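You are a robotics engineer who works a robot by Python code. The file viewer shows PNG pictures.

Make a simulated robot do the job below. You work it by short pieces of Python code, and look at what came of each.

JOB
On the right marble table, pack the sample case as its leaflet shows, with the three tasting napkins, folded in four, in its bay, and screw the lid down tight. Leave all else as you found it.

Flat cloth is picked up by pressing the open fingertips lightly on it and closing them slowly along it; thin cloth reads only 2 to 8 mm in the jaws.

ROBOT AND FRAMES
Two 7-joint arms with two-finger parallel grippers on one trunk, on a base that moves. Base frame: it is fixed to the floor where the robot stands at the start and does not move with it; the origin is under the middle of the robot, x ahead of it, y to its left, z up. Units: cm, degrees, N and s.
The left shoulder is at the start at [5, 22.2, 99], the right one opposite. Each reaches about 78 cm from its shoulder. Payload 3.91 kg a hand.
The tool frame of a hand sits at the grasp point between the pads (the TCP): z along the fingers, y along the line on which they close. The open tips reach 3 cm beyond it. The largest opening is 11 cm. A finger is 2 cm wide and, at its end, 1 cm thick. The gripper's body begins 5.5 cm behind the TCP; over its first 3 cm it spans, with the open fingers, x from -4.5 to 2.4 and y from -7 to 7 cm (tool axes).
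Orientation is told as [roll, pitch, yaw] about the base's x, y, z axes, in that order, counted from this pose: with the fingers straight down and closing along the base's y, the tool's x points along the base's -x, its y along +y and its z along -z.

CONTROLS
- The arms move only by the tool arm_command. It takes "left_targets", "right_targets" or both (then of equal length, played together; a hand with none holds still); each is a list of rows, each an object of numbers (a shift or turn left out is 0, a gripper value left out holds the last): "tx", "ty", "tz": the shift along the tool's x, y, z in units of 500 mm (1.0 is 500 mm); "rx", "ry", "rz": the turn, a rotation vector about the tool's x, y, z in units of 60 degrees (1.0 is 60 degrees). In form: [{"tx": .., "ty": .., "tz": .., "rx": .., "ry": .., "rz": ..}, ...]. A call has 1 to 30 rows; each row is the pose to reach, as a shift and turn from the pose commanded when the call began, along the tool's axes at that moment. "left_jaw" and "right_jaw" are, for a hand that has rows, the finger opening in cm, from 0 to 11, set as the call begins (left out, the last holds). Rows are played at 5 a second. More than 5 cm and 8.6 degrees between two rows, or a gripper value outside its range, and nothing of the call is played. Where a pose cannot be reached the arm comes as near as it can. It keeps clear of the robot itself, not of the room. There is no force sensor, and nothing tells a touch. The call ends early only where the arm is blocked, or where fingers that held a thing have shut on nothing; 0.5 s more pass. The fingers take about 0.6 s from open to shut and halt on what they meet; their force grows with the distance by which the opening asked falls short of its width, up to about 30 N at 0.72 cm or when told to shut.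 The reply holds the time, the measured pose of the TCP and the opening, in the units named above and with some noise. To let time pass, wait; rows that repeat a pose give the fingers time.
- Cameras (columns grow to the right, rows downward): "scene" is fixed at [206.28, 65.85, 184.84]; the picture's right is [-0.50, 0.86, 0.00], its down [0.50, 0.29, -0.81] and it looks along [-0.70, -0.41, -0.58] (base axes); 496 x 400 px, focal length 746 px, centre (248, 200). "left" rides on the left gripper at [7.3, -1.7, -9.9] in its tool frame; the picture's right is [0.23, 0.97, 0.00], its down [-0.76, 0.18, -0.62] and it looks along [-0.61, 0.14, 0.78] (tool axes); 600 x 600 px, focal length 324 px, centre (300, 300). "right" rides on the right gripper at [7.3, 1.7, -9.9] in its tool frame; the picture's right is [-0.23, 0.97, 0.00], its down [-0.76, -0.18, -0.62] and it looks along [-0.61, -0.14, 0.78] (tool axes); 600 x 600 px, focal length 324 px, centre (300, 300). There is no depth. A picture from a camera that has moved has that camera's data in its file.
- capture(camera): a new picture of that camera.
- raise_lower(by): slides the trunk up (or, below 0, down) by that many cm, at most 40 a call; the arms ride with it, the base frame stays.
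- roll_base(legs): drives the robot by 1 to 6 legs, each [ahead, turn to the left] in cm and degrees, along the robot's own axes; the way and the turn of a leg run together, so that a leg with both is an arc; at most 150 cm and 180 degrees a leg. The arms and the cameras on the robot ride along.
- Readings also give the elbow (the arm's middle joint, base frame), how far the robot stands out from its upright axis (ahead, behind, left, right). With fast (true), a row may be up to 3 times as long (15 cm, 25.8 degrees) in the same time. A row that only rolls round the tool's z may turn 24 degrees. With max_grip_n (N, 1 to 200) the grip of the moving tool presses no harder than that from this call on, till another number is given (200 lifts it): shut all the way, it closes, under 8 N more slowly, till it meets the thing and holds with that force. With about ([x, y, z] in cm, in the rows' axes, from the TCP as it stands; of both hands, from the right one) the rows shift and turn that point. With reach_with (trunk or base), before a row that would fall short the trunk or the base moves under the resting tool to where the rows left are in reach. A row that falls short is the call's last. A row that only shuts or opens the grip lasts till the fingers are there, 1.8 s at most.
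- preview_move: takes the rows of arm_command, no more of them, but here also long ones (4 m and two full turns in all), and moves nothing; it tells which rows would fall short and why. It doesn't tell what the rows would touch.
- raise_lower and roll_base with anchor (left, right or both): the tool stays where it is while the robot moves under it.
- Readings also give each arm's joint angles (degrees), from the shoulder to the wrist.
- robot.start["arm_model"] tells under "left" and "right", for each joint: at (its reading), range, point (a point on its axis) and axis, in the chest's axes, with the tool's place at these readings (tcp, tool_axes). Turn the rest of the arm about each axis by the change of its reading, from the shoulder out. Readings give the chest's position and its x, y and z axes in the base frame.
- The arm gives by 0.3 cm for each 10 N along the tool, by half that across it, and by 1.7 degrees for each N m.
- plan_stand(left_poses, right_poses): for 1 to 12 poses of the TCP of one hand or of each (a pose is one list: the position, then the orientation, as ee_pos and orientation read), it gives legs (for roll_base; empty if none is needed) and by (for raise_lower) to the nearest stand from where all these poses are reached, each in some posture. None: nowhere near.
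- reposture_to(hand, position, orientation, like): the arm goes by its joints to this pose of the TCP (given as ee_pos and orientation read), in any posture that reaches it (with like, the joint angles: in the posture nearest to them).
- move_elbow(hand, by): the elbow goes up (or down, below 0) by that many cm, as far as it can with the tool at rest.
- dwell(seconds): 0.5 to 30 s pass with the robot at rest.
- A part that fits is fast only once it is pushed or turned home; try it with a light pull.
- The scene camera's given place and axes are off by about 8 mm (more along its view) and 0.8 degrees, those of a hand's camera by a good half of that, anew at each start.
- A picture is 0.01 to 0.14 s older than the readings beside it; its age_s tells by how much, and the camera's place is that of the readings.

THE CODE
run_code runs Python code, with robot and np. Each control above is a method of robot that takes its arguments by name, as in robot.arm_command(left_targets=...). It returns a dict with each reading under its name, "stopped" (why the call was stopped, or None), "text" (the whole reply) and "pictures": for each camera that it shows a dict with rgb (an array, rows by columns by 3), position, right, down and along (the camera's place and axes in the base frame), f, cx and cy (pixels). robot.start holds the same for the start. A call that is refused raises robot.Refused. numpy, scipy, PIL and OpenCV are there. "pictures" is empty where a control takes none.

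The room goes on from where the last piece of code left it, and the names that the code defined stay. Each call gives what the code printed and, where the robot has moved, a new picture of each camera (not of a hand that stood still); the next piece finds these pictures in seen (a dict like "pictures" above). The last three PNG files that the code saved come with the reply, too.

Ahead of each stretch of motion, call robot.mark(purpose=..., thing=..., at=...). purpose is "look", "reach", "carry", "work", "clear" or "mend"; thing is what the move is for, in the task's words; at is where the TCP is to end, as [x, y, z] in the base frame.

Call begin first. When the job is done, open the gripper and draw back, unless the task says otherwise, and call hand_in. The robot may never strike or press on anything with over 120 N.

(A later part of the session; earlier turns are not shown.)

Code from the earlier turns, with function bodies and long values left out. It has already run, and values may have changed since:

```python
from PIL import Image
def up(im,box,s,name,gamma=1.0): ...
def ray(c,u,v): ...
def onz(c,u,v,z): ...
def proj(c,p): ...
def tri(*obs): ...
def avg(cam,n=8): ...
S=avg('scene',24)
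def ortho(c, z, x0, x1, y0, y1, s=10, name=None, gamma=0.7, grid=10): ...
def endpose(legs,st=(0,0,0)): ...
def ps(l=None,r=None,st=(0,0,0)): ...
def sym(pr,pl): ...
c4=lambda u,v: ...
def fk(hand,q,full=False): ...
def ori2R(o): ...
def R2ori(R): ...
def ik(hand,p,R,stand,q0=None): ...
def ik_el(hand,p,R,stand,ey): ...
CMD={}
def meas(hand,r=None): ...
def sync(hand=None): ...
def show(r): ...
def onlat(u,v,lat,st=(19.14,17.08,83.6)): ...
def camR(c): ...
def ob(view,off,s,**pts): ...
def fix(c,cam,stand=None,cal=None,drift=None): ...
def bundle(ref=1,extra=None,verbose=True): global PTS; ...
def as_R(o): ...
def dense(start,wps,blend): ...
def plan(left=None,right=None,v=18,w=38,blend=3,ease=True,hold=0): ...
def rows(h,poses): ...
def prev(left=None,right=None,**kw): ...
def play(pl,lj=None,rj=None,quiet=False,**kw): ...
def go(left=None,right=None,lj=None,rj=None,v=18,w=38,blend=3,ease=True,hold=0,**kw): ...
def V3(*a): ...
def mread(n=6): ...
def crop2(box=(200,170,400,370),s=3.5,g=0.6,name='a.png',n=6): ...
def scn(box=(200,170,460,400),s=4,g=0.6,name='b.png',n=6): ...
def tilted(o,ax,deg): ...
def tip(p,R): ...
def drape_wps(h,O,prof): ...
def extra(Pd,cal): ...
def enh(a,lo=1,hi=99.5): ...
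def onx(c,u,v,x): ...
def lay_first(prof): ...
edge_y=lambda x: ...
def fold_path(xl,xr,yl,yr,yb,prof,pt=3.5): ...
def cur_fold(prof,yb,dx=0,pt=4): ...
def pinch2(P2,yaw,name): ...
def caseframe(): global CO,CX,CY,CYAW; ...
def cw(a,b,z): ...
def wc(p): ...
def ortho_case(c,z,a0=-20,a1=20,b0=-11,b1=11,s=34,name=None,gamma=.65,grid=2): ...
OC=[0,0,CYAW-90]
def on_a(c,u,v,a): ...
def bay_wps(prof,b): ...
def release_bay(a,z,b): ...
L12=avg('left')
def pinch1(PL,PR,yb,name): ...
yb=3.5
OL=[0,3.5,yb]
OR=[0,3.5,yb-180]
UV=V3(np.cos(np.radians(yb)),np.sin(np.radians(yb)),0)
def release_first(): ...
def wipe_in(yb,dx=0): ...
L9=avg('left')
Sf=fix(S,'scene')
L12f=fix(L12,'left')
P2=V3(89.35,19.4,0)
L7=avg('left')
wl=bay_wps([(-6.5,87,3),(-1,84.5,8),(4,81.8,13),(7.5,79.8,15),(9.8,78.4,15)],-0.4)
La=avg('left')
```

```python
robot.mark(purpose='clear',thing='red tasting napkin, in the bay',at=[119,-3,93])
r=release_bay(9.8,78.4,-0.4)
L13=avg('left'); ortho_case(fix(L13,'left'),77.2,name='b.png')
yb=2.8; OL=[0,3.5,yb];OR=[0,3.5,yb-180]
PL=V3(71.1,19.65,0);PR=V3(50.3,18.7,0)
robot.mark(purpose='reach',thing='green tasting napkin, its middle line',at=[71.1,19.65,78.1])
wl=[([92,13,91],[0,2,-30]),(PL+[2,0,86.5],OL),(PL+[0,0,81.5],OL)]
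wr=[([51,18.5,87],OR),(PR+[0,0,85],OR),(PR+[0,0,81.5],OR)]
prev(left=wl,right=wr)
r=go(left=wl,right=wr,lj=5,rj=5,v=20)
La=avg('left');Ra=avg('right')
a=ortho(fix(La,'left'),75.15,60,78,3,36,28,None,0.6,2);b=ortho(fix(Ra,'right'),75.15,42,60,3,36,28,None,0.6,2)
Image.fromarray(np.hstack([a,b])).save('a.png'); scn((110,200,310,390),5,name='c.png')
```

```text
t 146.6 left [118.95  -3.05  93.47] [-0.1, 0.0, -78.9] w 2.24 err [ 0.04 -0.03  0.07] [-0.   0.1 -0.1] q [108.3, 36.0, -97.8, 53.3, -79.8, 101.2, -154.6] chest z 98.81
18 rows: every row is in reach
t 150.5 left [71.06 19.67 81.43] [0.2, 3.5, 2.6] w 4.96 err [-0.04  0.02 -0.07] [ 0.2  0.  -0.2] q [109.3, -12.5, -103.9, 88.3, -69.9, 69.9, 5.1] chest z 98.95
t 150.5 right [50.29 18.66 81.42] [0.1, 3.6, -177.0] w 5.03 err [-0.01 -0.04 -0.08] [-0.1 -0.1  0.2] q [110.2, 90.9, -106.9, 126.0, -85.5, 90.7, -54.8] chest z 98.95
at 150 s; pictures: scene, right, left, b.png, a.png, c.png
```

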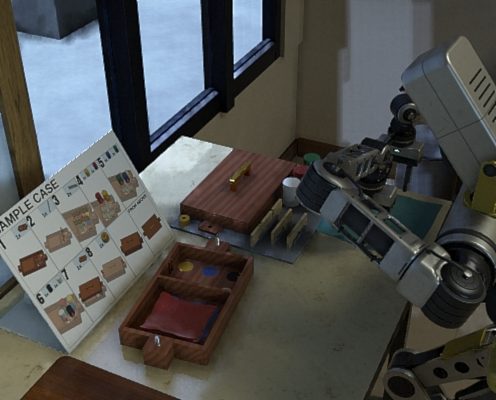

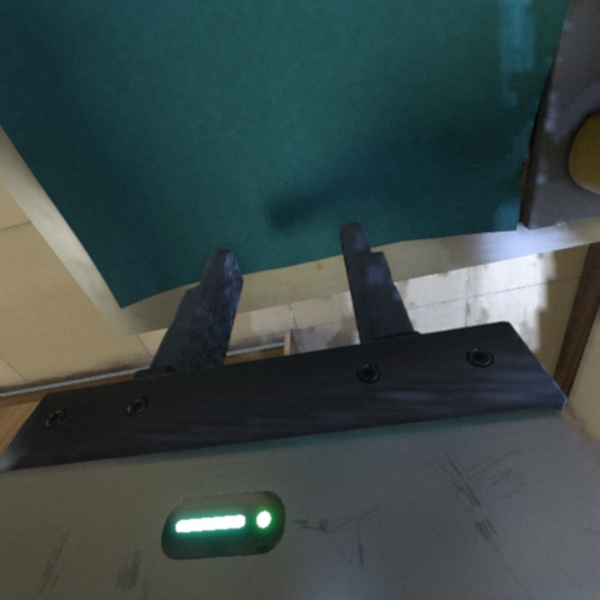

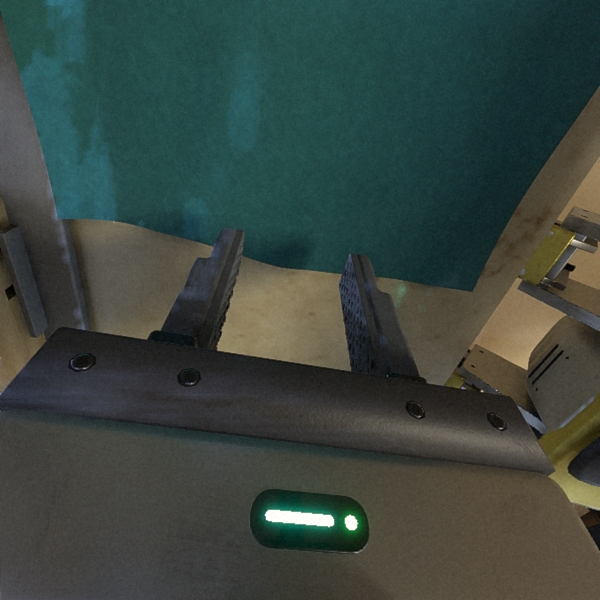

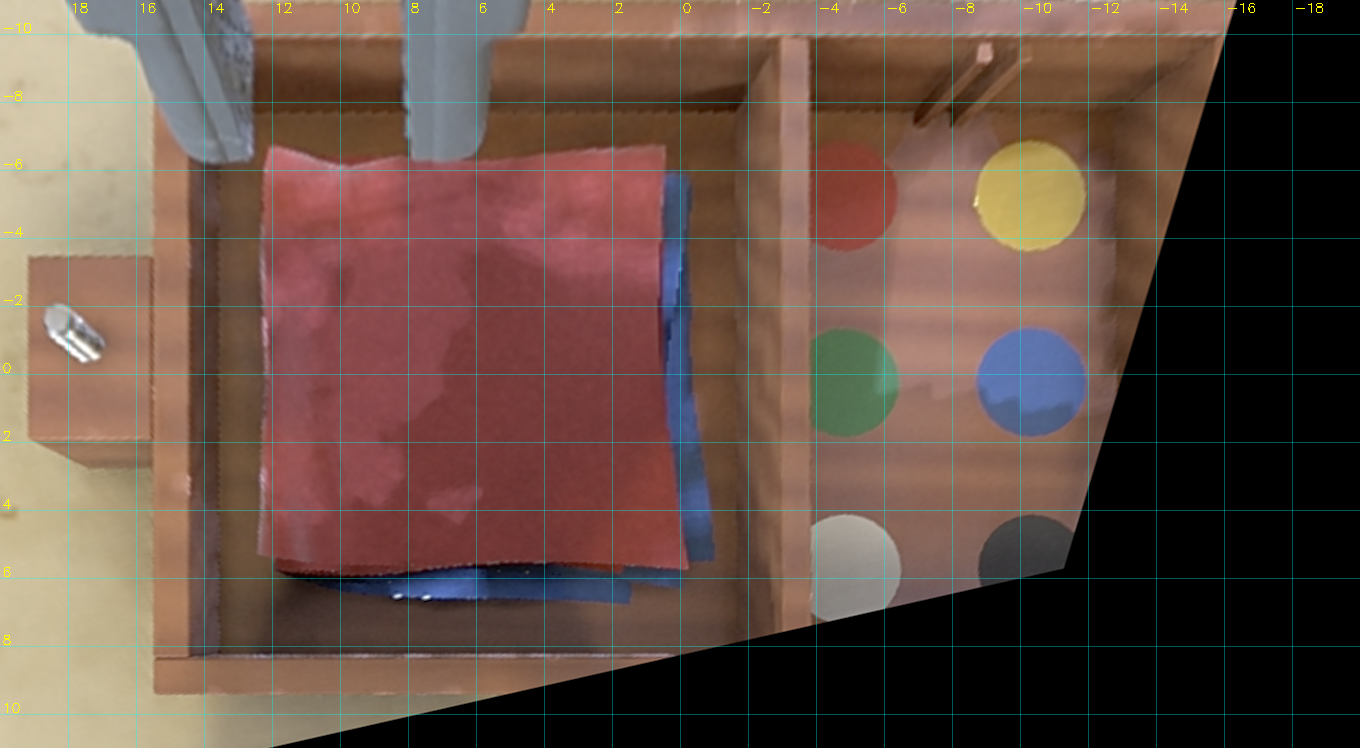

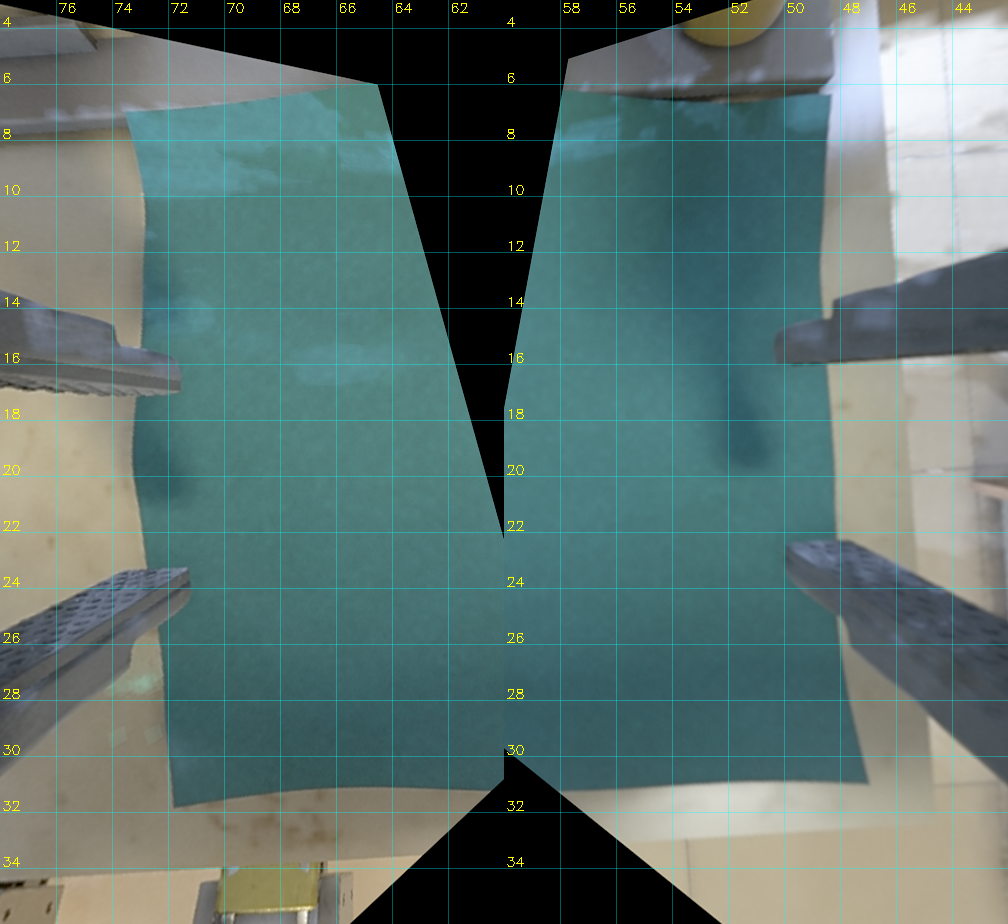

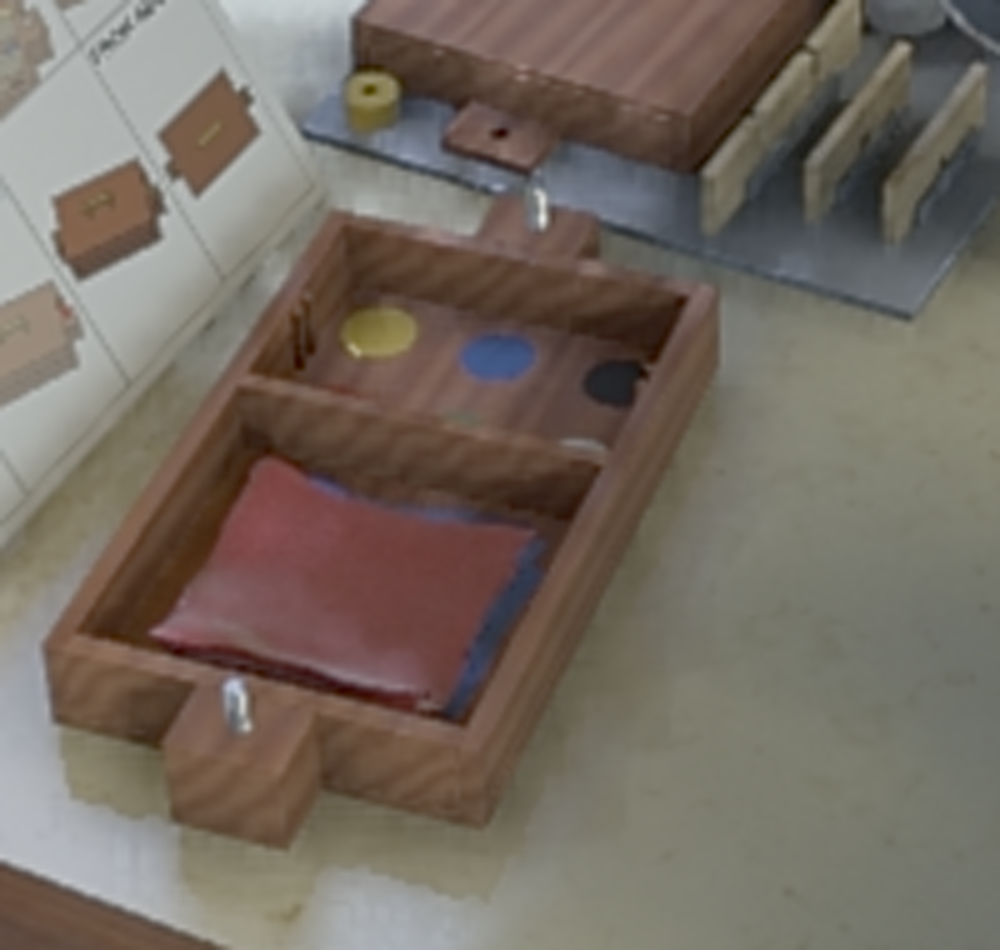

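```python
PL=V3(71.0,19.05,0);PR=V3(50.4,18.35,0); yb=2.0
r=pinch1(PL,PR,yb,'green')
La=avg('left',4);Ra=avg('right',4); Image.fromarray(np.hstack([Ra['rgb'][:380],La['rgb'][:380]]).astype(np.uint8)).save('c.png')
n0=edge_y(60.7)-18.7
wl,wr=cur_fold([(n0-0.5,7,0,0),(n0-2,12.5,8,6),(8,12.5,32,22),(-2.3,12.3,50,27)],3.5,pt=3.5)
o=prev(left=wl,right=wr)
if 'every row' in o['text'] and max(r['left_grip_width'],r['right_grip_width'])<1.2:
    pl=plan(left=wl,right=wr,v=13,hold=1)
    for h in pl: pl[h]=[CMD[h]]+pl[h]
    r=play(pl,lj=0,rj=0,max_grip_n=20)
```

```text
t 151.7 left [71.   19.07 78.18] [0.0, 3.6, 2.1] w 4.96 err [0.   0.02 0.12] [-0.   0.1  0.1] q [106.8, -13.8, -108.0, 87.0, -71.6, 66.2, 4.0] chest z 98.88
t 151.7 right [50.4  18.36 78.15] [0.1, 3.5, -177.8] w 5.03 err [0.   0.01 0.12] [-0.1 -0.   0.2] q [105.9, 90.2, -109.7, 125.4, -89.4, 84.7, -54.1] chest z 98.88
t 155.1 left [70.96 19.08 78.18] [-0.2, 3.4, 2.2] w 1.05 err [-0.04  0.03  0.12] [-0.2 -0.1  0.2] q [107.0, -14.0, -108.0, 87.0, -71.7, 66.3, 4.3] chest z 98.86
t 155.1 right [50.38 18.29 78.15] [-0.1, 3.6, -177.9] w 0.95 err [-0.02 -0.06  0.12] [ 0.1 -0.1  0.1] q [105.7, 89.9, -109.5, 125.1, -89.2, 84.9, -54.1] chest z 98.86
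14 rows: every row is in reach
t 159.3 left [97.01 35.91 89.19] [49.9, 2.3, 5.9] w 0.95 err [-0.01  0.02 -0.03] [-0.2  0.  -0.3] q [101.7, 44.0, -96.6, 131.5, -32.5, 86.0, -5.4] chest z 98.93
t 159.3 right [76.39 34.67 89.22] [-49.8, 2.3, -179.3] w 0.85 err [-0.06  0.04 -0.  ] [-0.3 -0.1 -0.1] q [108.1, 36.7, -102.9, 128.8, -29.0, 80.5, -8.6] chest z 98.93
at 159 s; pictures: scene, right, left, c.png
```

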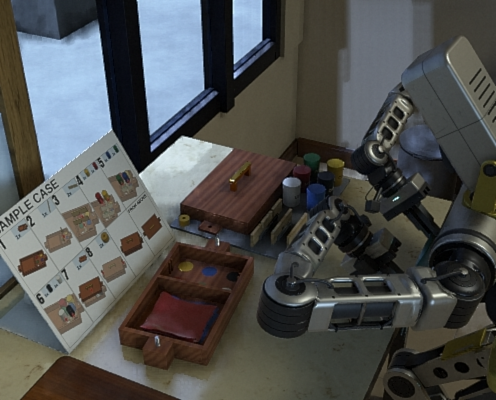

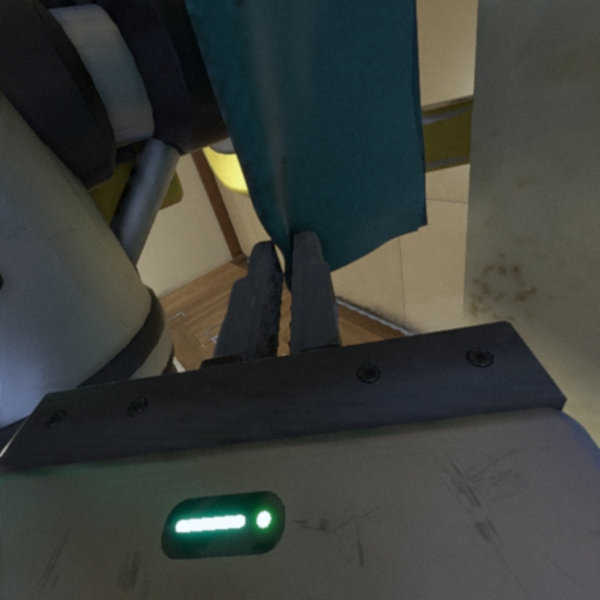

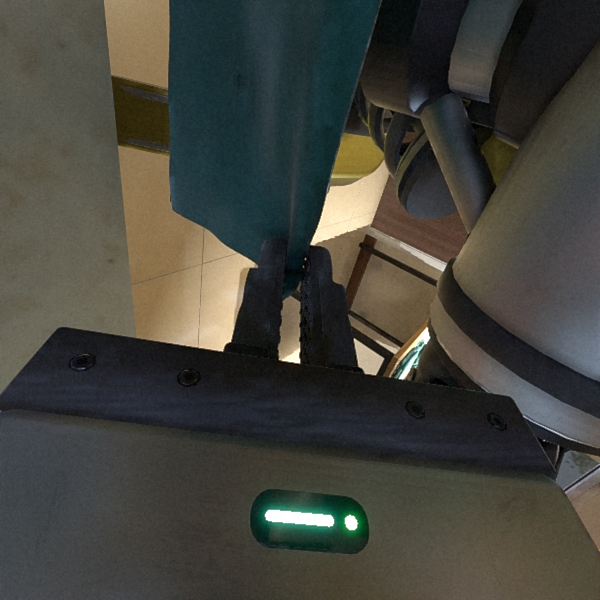

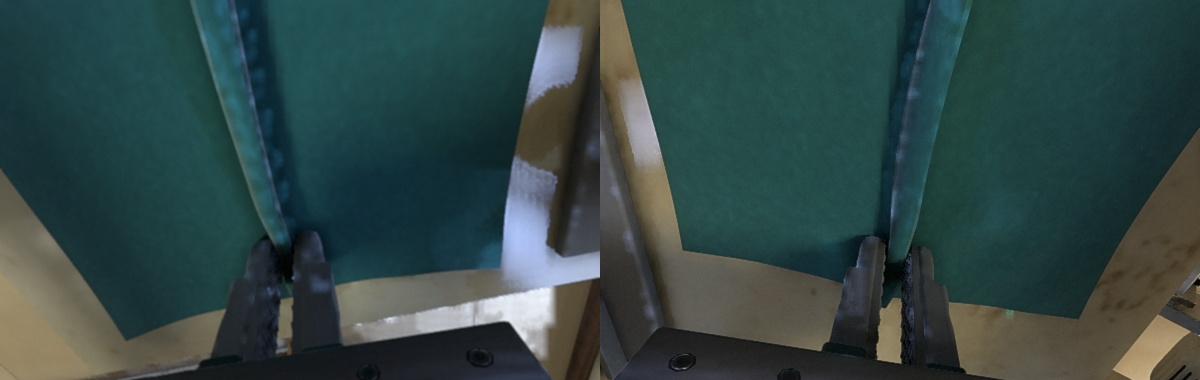

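```python
yb=3.5; OL=[0,3.5,yb];OR=[0,3.5,yb-180]
robot.mark(purpose='work',thing='green tasting napkin: lay the first fold',at=[98,14.7,79])
r=wipe_in(yb,1.0)
robot.mark(purpose='clear',thing='green tasting napkin, folded once',at=[99,12,84])
r=release_first()
robot.mark(purpose='reach',thing='green tasting napkin, middle of the strip',at=[89,19.5,78.2])
r=go(left=[([95,15.5,88],[8,0,-35]),([89,19.5,87],[0,0,yb-90])],right=[([72,9,91],[-6,2,-135]),([67,3,94],[0,0,-87])],lj=5.6,rj=3)
L9=avg('left'); ortho(fix(L9,'left'),75.3,68,108,2,30,30,'a.png',0.6,2); R14=avg('right',16)
```

```text
t 163.0 left [99.3  14.68 78.9 ] [24.2, 3.0, 5.0] w 0.95 err [-0.02 -0.05 -0.04] [ 0.2 -0.2  0.1] q [96.5, 35.5, -103.6, 97.9, -63.2, 88.6, -29.7] chest z 98.86
t 163.0 right [78.73 13.49 78.91] [-24.2, 3.2, -177.9] w 0.85 err [-0.02  0.02 -0.03] [0.2 0.  0. ] q [102.7, 25.0, -111.9, 93.9, -55.6, 81.4, -30.0] chest z 98.86
t 165.2 left [99.44 12.47 83.87] [16.0, 3.2, 4.5] w 2.55 err [-0.01 -0.06 -0.01] [-0.  -0.2  0. ] q [102.4, 36.3, -100.2, 98.7, -64.9, 90.5, -28.3] chest z 98.86
t 165.2 right [78.89 11.26 83.86] [-16.1, 3.3, -177.5] w 2.65 err [ 0.01 -0.01 -0.02] [ 0.1  0.1 -0. ] q [108.9, 25.8, -109.0, 94.5, -57.5, 83.0, -28.4] chest z 98.86
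t 168.7 left [88.97 19.56 86.99] [0.0, -0.2, -86.8] w 5.58 err [-0.03  0.06 -0.01] [-0.2 -0.  -0.3] q [103.7, 22.2, -89.2, 116.3, -76.1, 89.8, -85.7] chest z 98.9
t 168.7 right [67.    3.04 93.93] [0.0, -0.2, -86.8] w 3.03 err [ 0.    0.04 -0.07] [-0.2 -0.   0.2] q [112.9, 40.0, -96.8, 87.8, -73.0, 98.5, -132.2] chest z 98.9
at 169 s; pictures: scene, right, left, a.png
```

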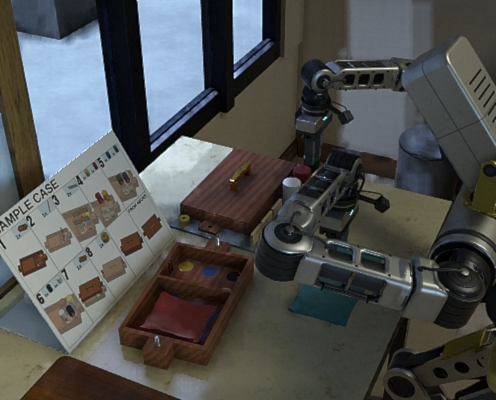

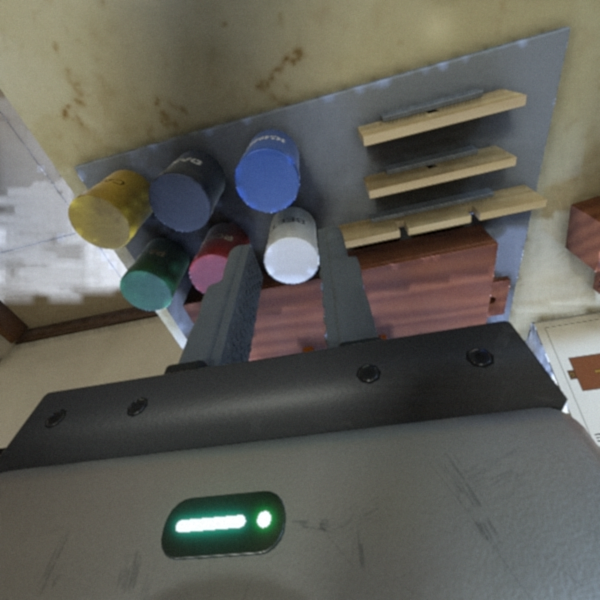

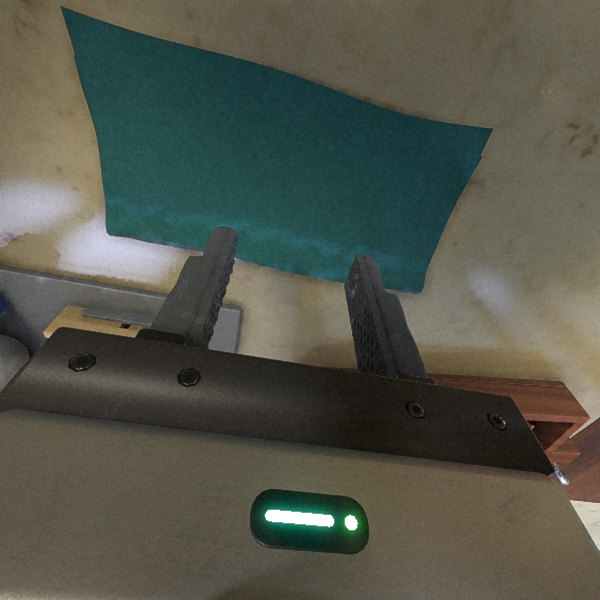

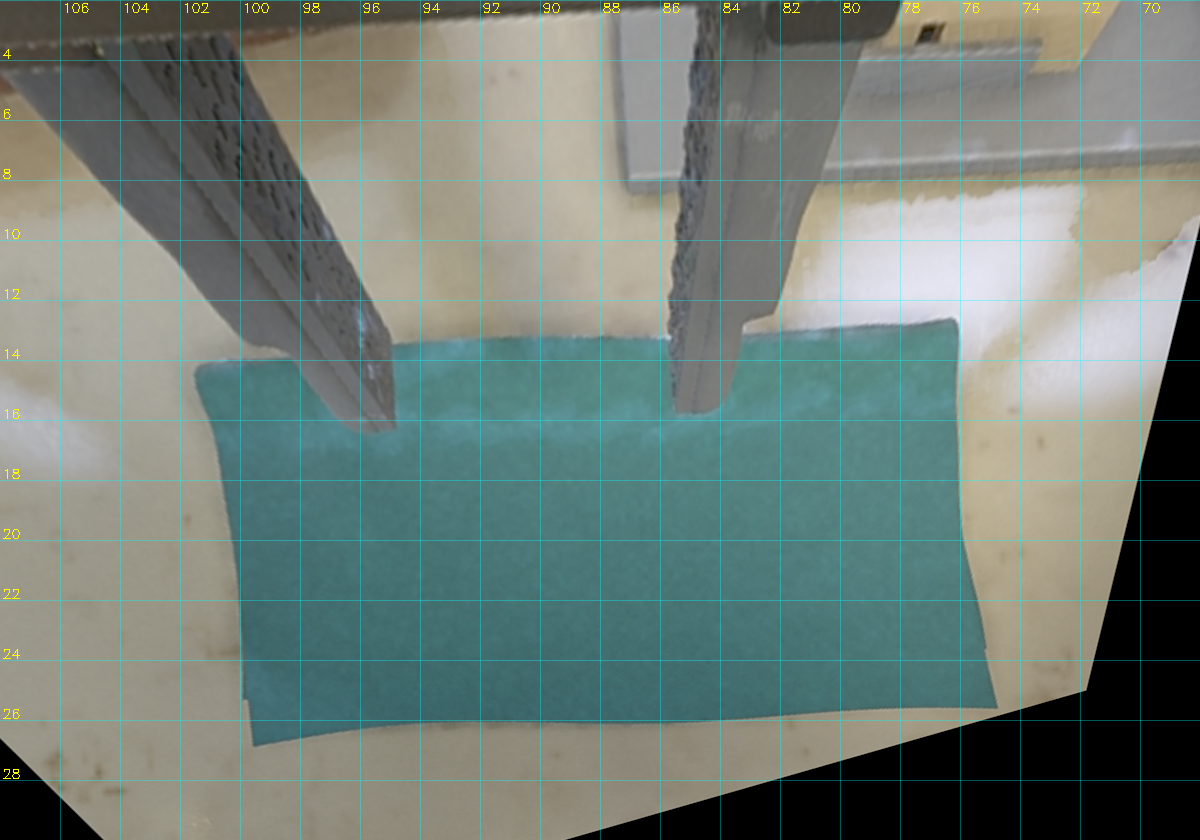

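```python
P2=V3(88.15,19.3,0)
r=pinch2(P2,3.0,'green')
L7=avg('left'); up(L7['rgb'],(0,0,600,400),2,'a.png',0.6)
robot.mark(purpose='carry',thing='green tasting napkin into the bay',at=[float(x) for x in cw(10,0,82)])
if r['left_grip_width']<1.2:
    wl=[(P2+[0,0,89],[0,0,-87]),(P2+[3,-5,94],[0,0,-86]),(cw(-7,-0.3,94),OC)]
    r=go(left=wl,v=14,max_grip_n=20)
    L10c=avg('left',8); scn((140,130,400,390),4,name='b.png')
```

```text
t 170.0 left [88.11 19.28 78.16] [0.0, -0.1, -86.8] w 5.58 err [-0.04 -0.02  0.11] [-0.1 -0.   0.2] q [94.4, 19.9, -97.8, 116.3, -89.1, 82.6, -83.8] chest z 98.91
t 174.6 left [88.09 19.29 78.17] [0.2, -0.2, -87.0] w 0.31 err [-0.06 -0.01  0.12] [-0.2 -0.2  0. ] q [94.4, 19.8, -97.7, 116.2, -89.1, 82.8, -83.9] chest z 98.9
t 178.5 left [103.32  -6.01  93.93] [0.2, 0.2, -79.0] w 0.27 err [-0.07 -0.03 -0.07] [ 0.2 -0.2 -0.2] q [104.9, 14.4, -90.5, 42.9, -82.4, 103.0, -142.7] chest z 98.82
at 179 s; pictures: scene, left, a.png, b.png
```

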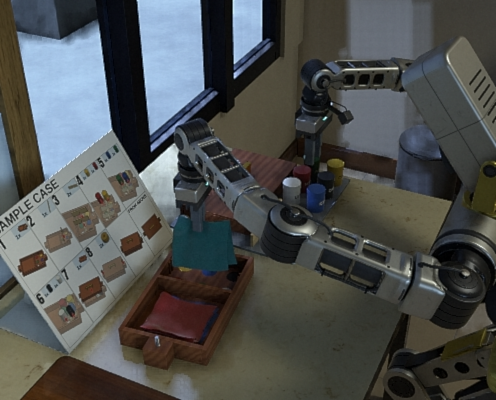

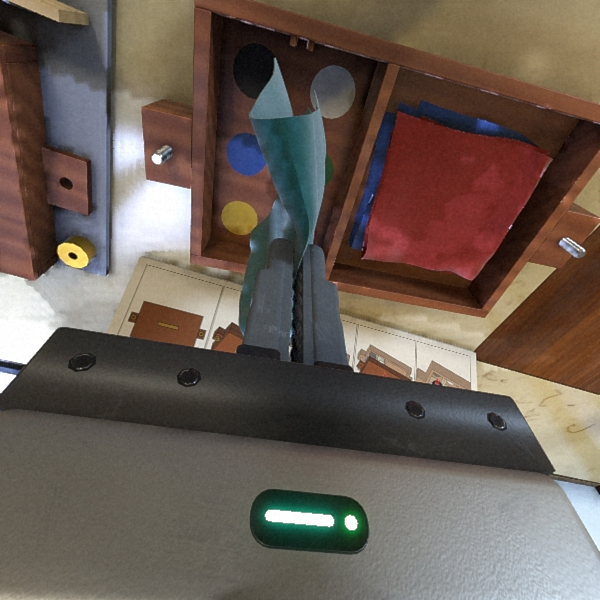

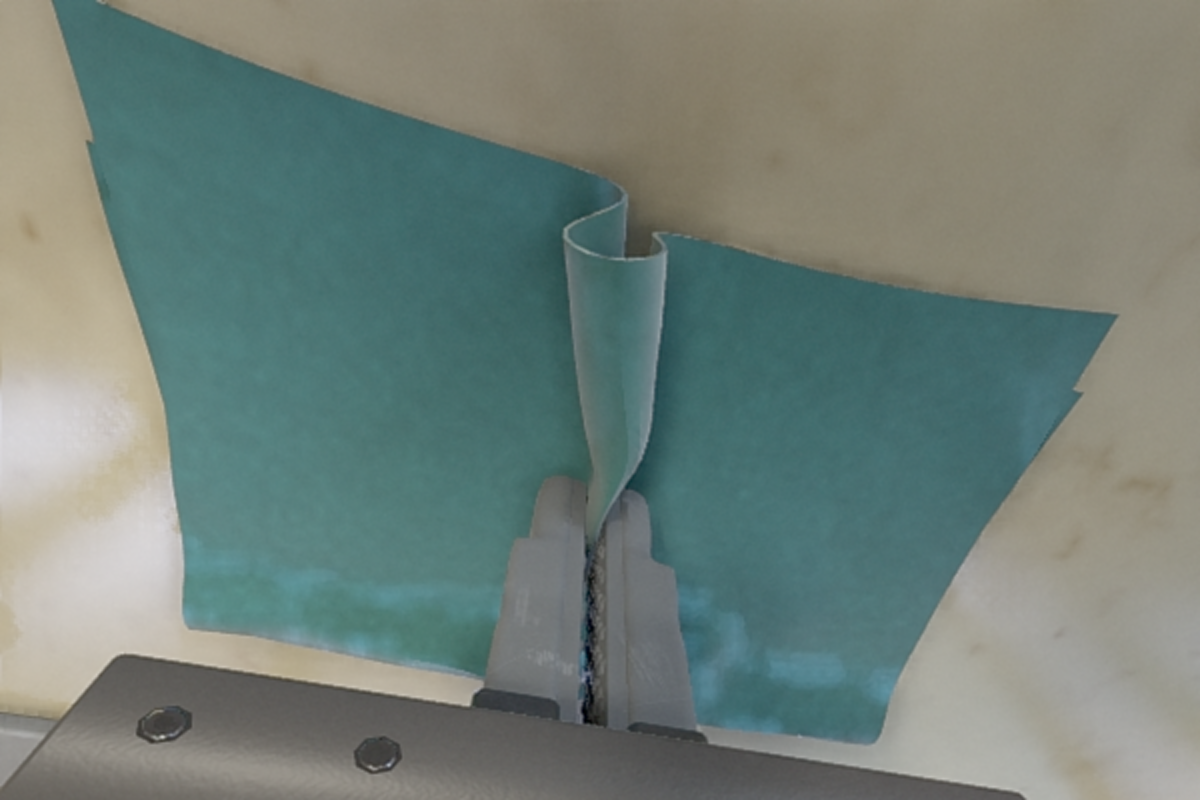

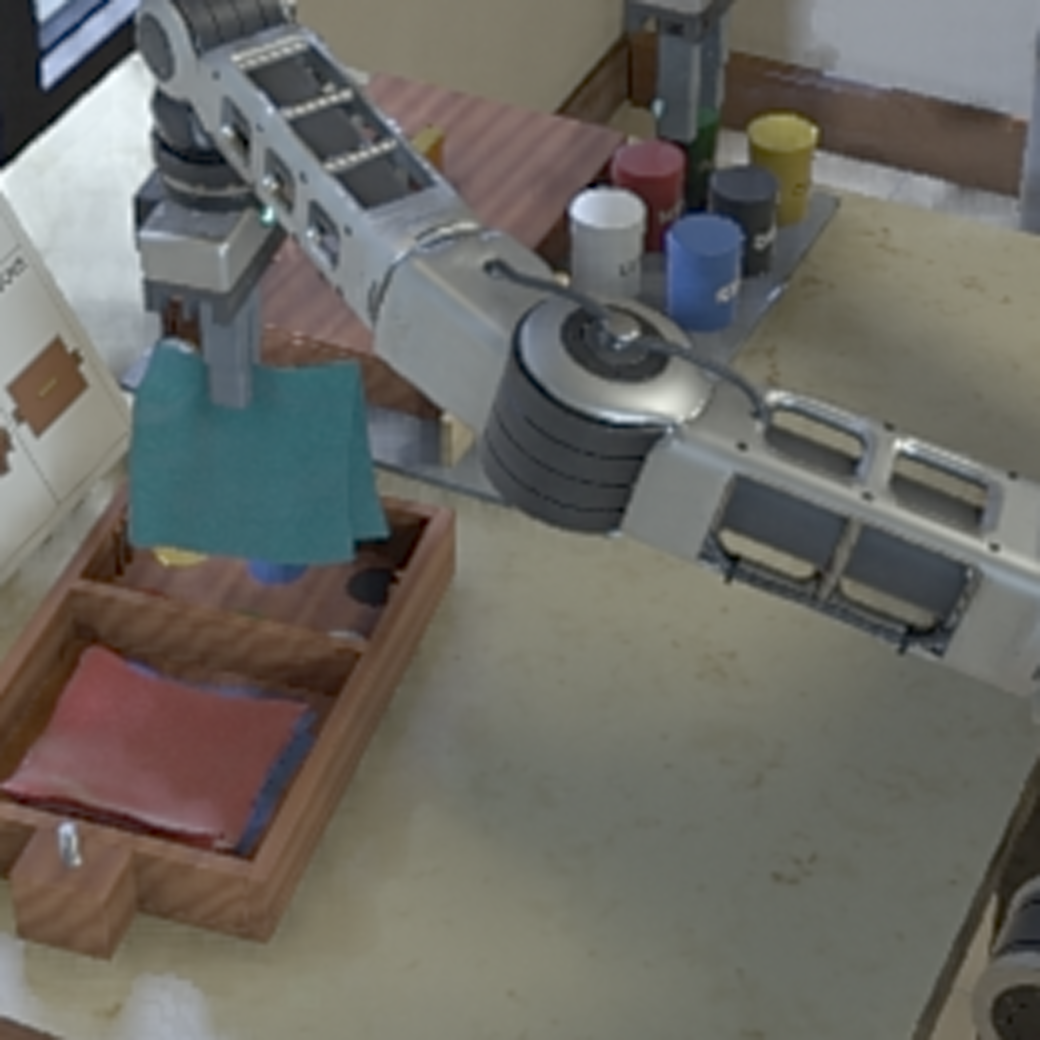

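```python
wl=bay_wps([(-6.5,87,3),(-1,84.7,8),(4,82.2,13),(7.5,80.4,15),(9.7,79.1,15)],-0.5)
r=go(left=wl,v=9,blend=2)
La=avg('left'); up(La['rgb'],(0,0,600,400),2,'a.png',0.6)
```

```text
t 182.4 left [120.57  -2.83  81.98] [-14.8, 0.1, -79.1] w 0.27 err [-0.   -0.03 -0.02] [ 0.1 -0.2 -0.3] q [89.7, 45.6, -86.3, 57.9, -78.1, 87.8, -159.8] chest z 99.0
at 182 s; pictures: scene, left, a.png
```

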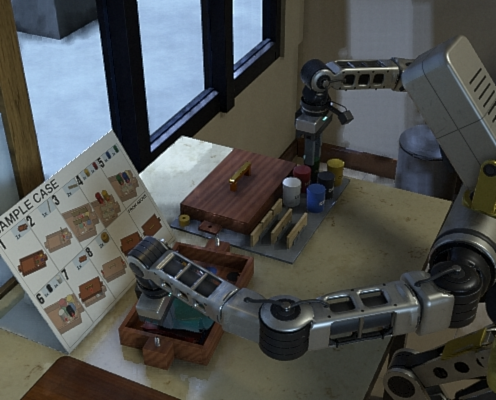

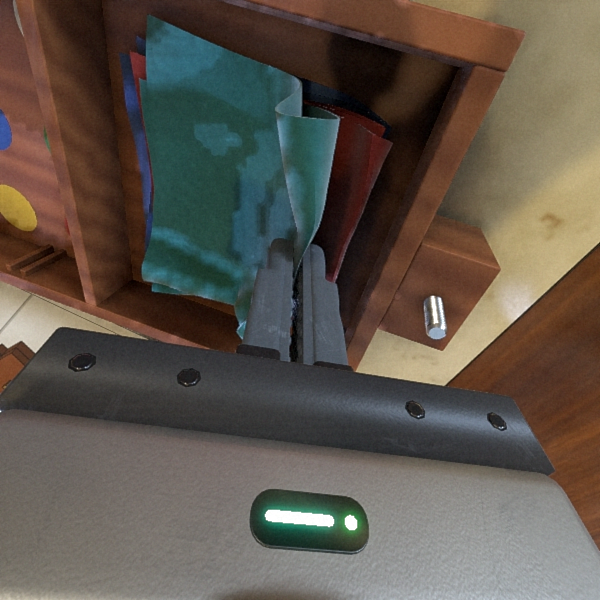

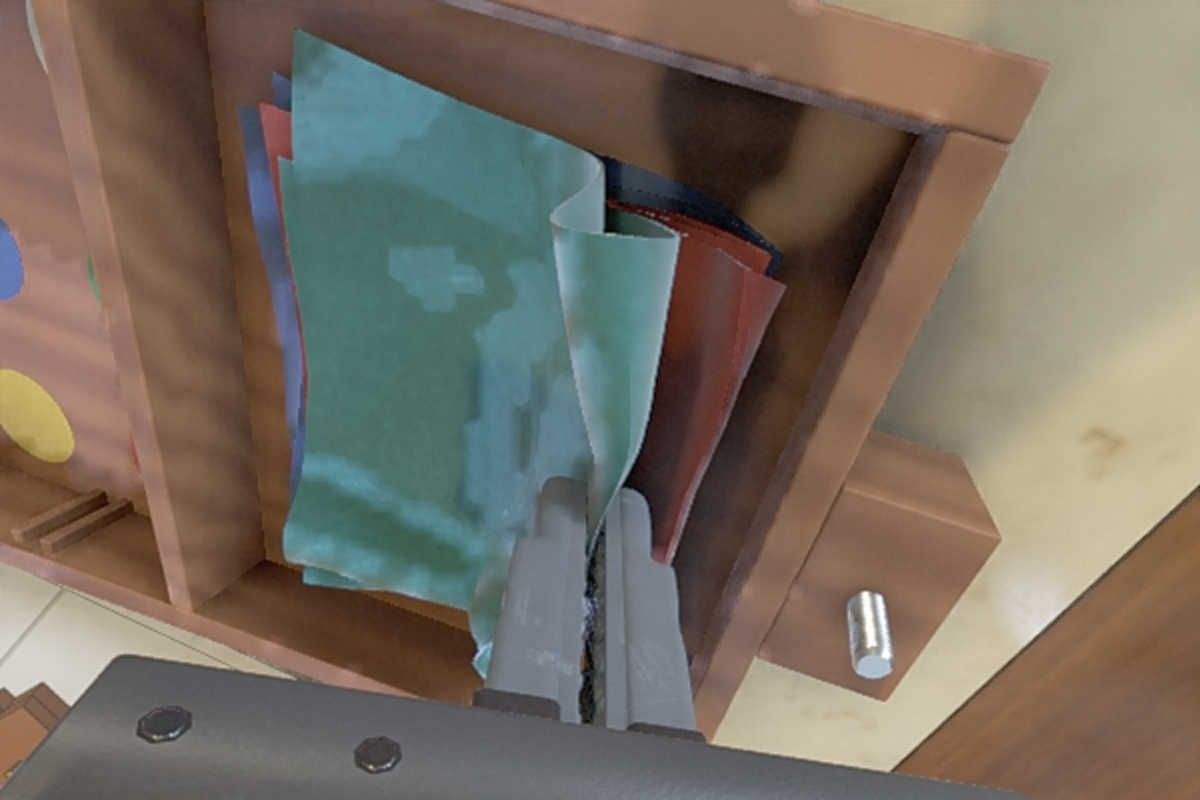

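```python
robot.mark(purpose='clear',thing='green tasting napkin, in the bay',at=[119,-3,94])
a,z,b=9.7,79.1,-0.5
wl=bay_wps([(a+1.3,z+0.4,15),(a+2.8,z+2.2,15),(a+2.8,z+7,8),(a-1,z+12,0)],b)
pl=plan(left=wl,v=8,blend=1.2); pl['left']=[CMD['left']]*2+pl['left']
r=play(pl,lj=2.3,max_grip_n=200)
L15=avg('left'); ortho_case(fix(L15,'left'),78,name='a.png'); scn((110,200,310,390),5,name='c.png')
```

```text
t 185.8 left [118.8   -3.18  94.1 ] [-0.1, 0.1, -78.9] w 2.28 err [-0.03 -0.04  0.  ] [ 0.1  0.1 -0.1] q [104.8, 35.4, -88.9, 52.2, -86.2, 105.0, -154.4] chest z 99.0
at 186 s; pictures: scene, left, a.png, c.png
```

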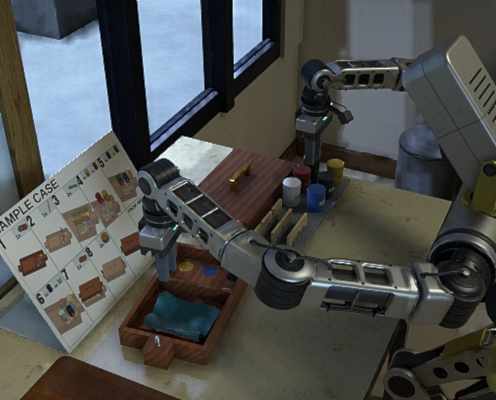

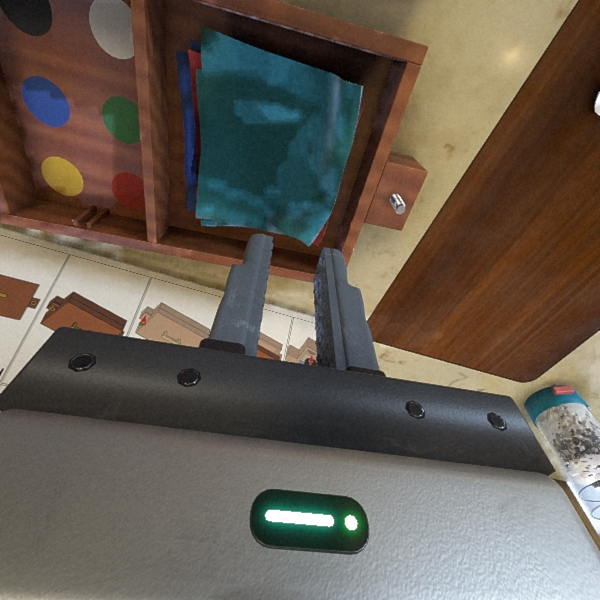

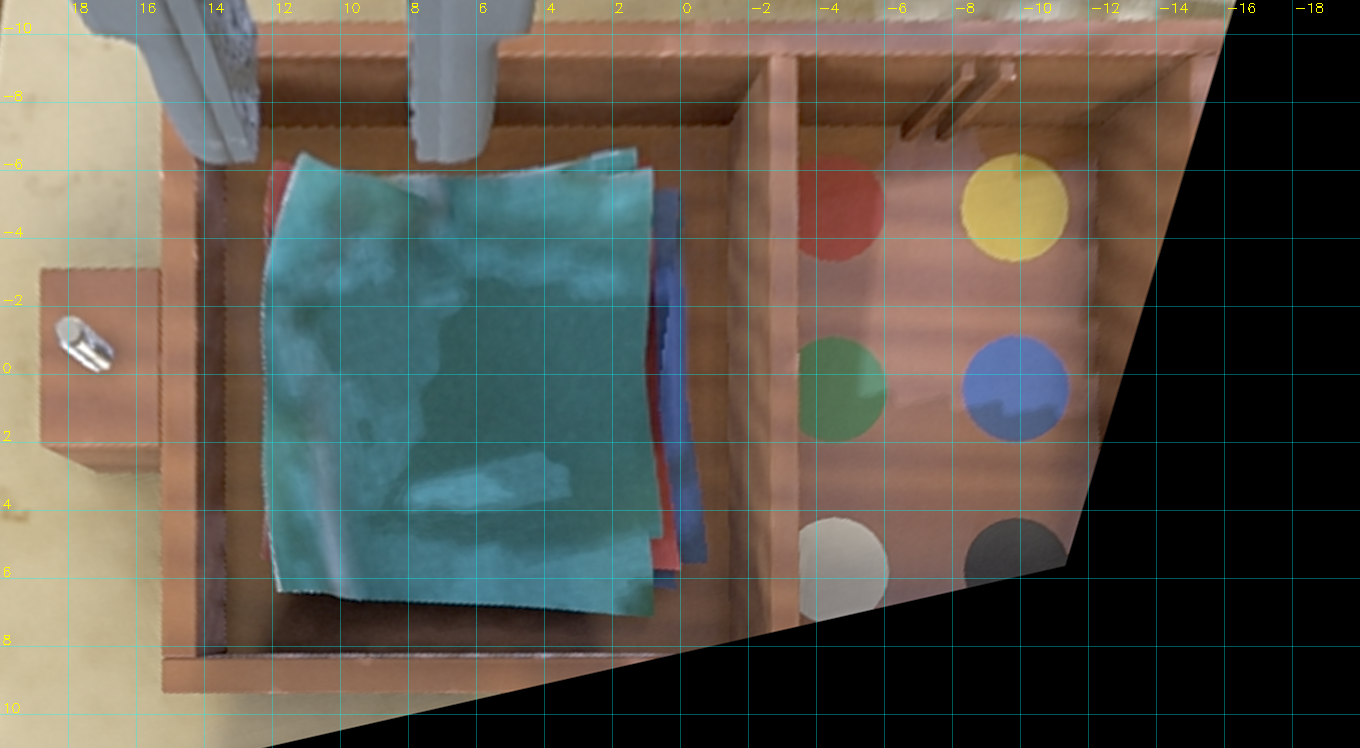

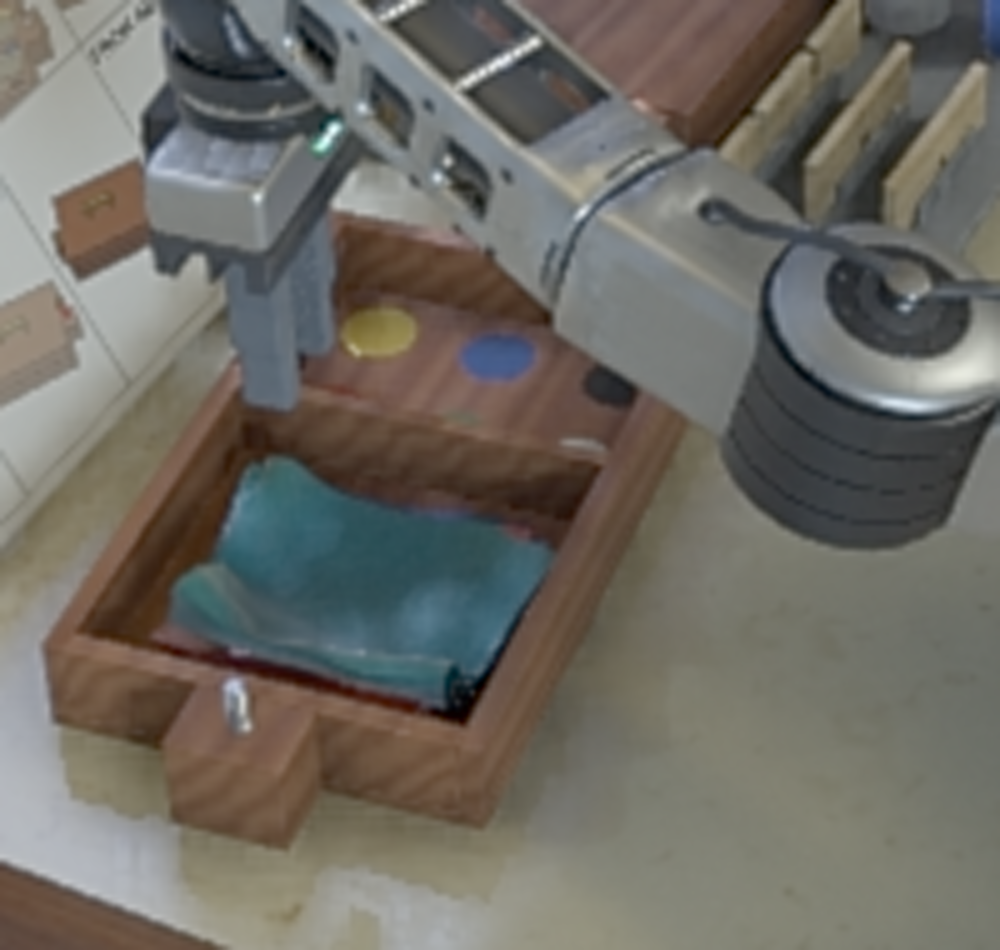

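```python
Sf=fix(S,'scene');L15f=fix(L15,'left')
for a,b in [((311,246),(175,592)),((196,217),(282,455)),((362,85),(452,690)),((204,28),(552,550))]:
    p,e=tri((L15f,*a),(Sf,110+b[0]/5,200+b[1]/5)); print(wc(p),e)
up(L15['rgb'],(150,0,450,280),4.5,'a.png',0.6)
up(R14['rgb'],(320,10,600,340),4,'b.png',0.7)
up(R14['rgb'],(50,110,340,340),4,'c.png',0.6)
```

```text
[11.01 -5.31 80.07] [0.04, 0.04]
[ 1.15 -5.15 79.16] [0.19, 0.19]
[11.54  6.62 78.83] [0.18, 0.18]
[ 0.66  7.02 76.71] [0.05, 0.05]
at 186 s; pictures: a.png, b.png, c.png
```

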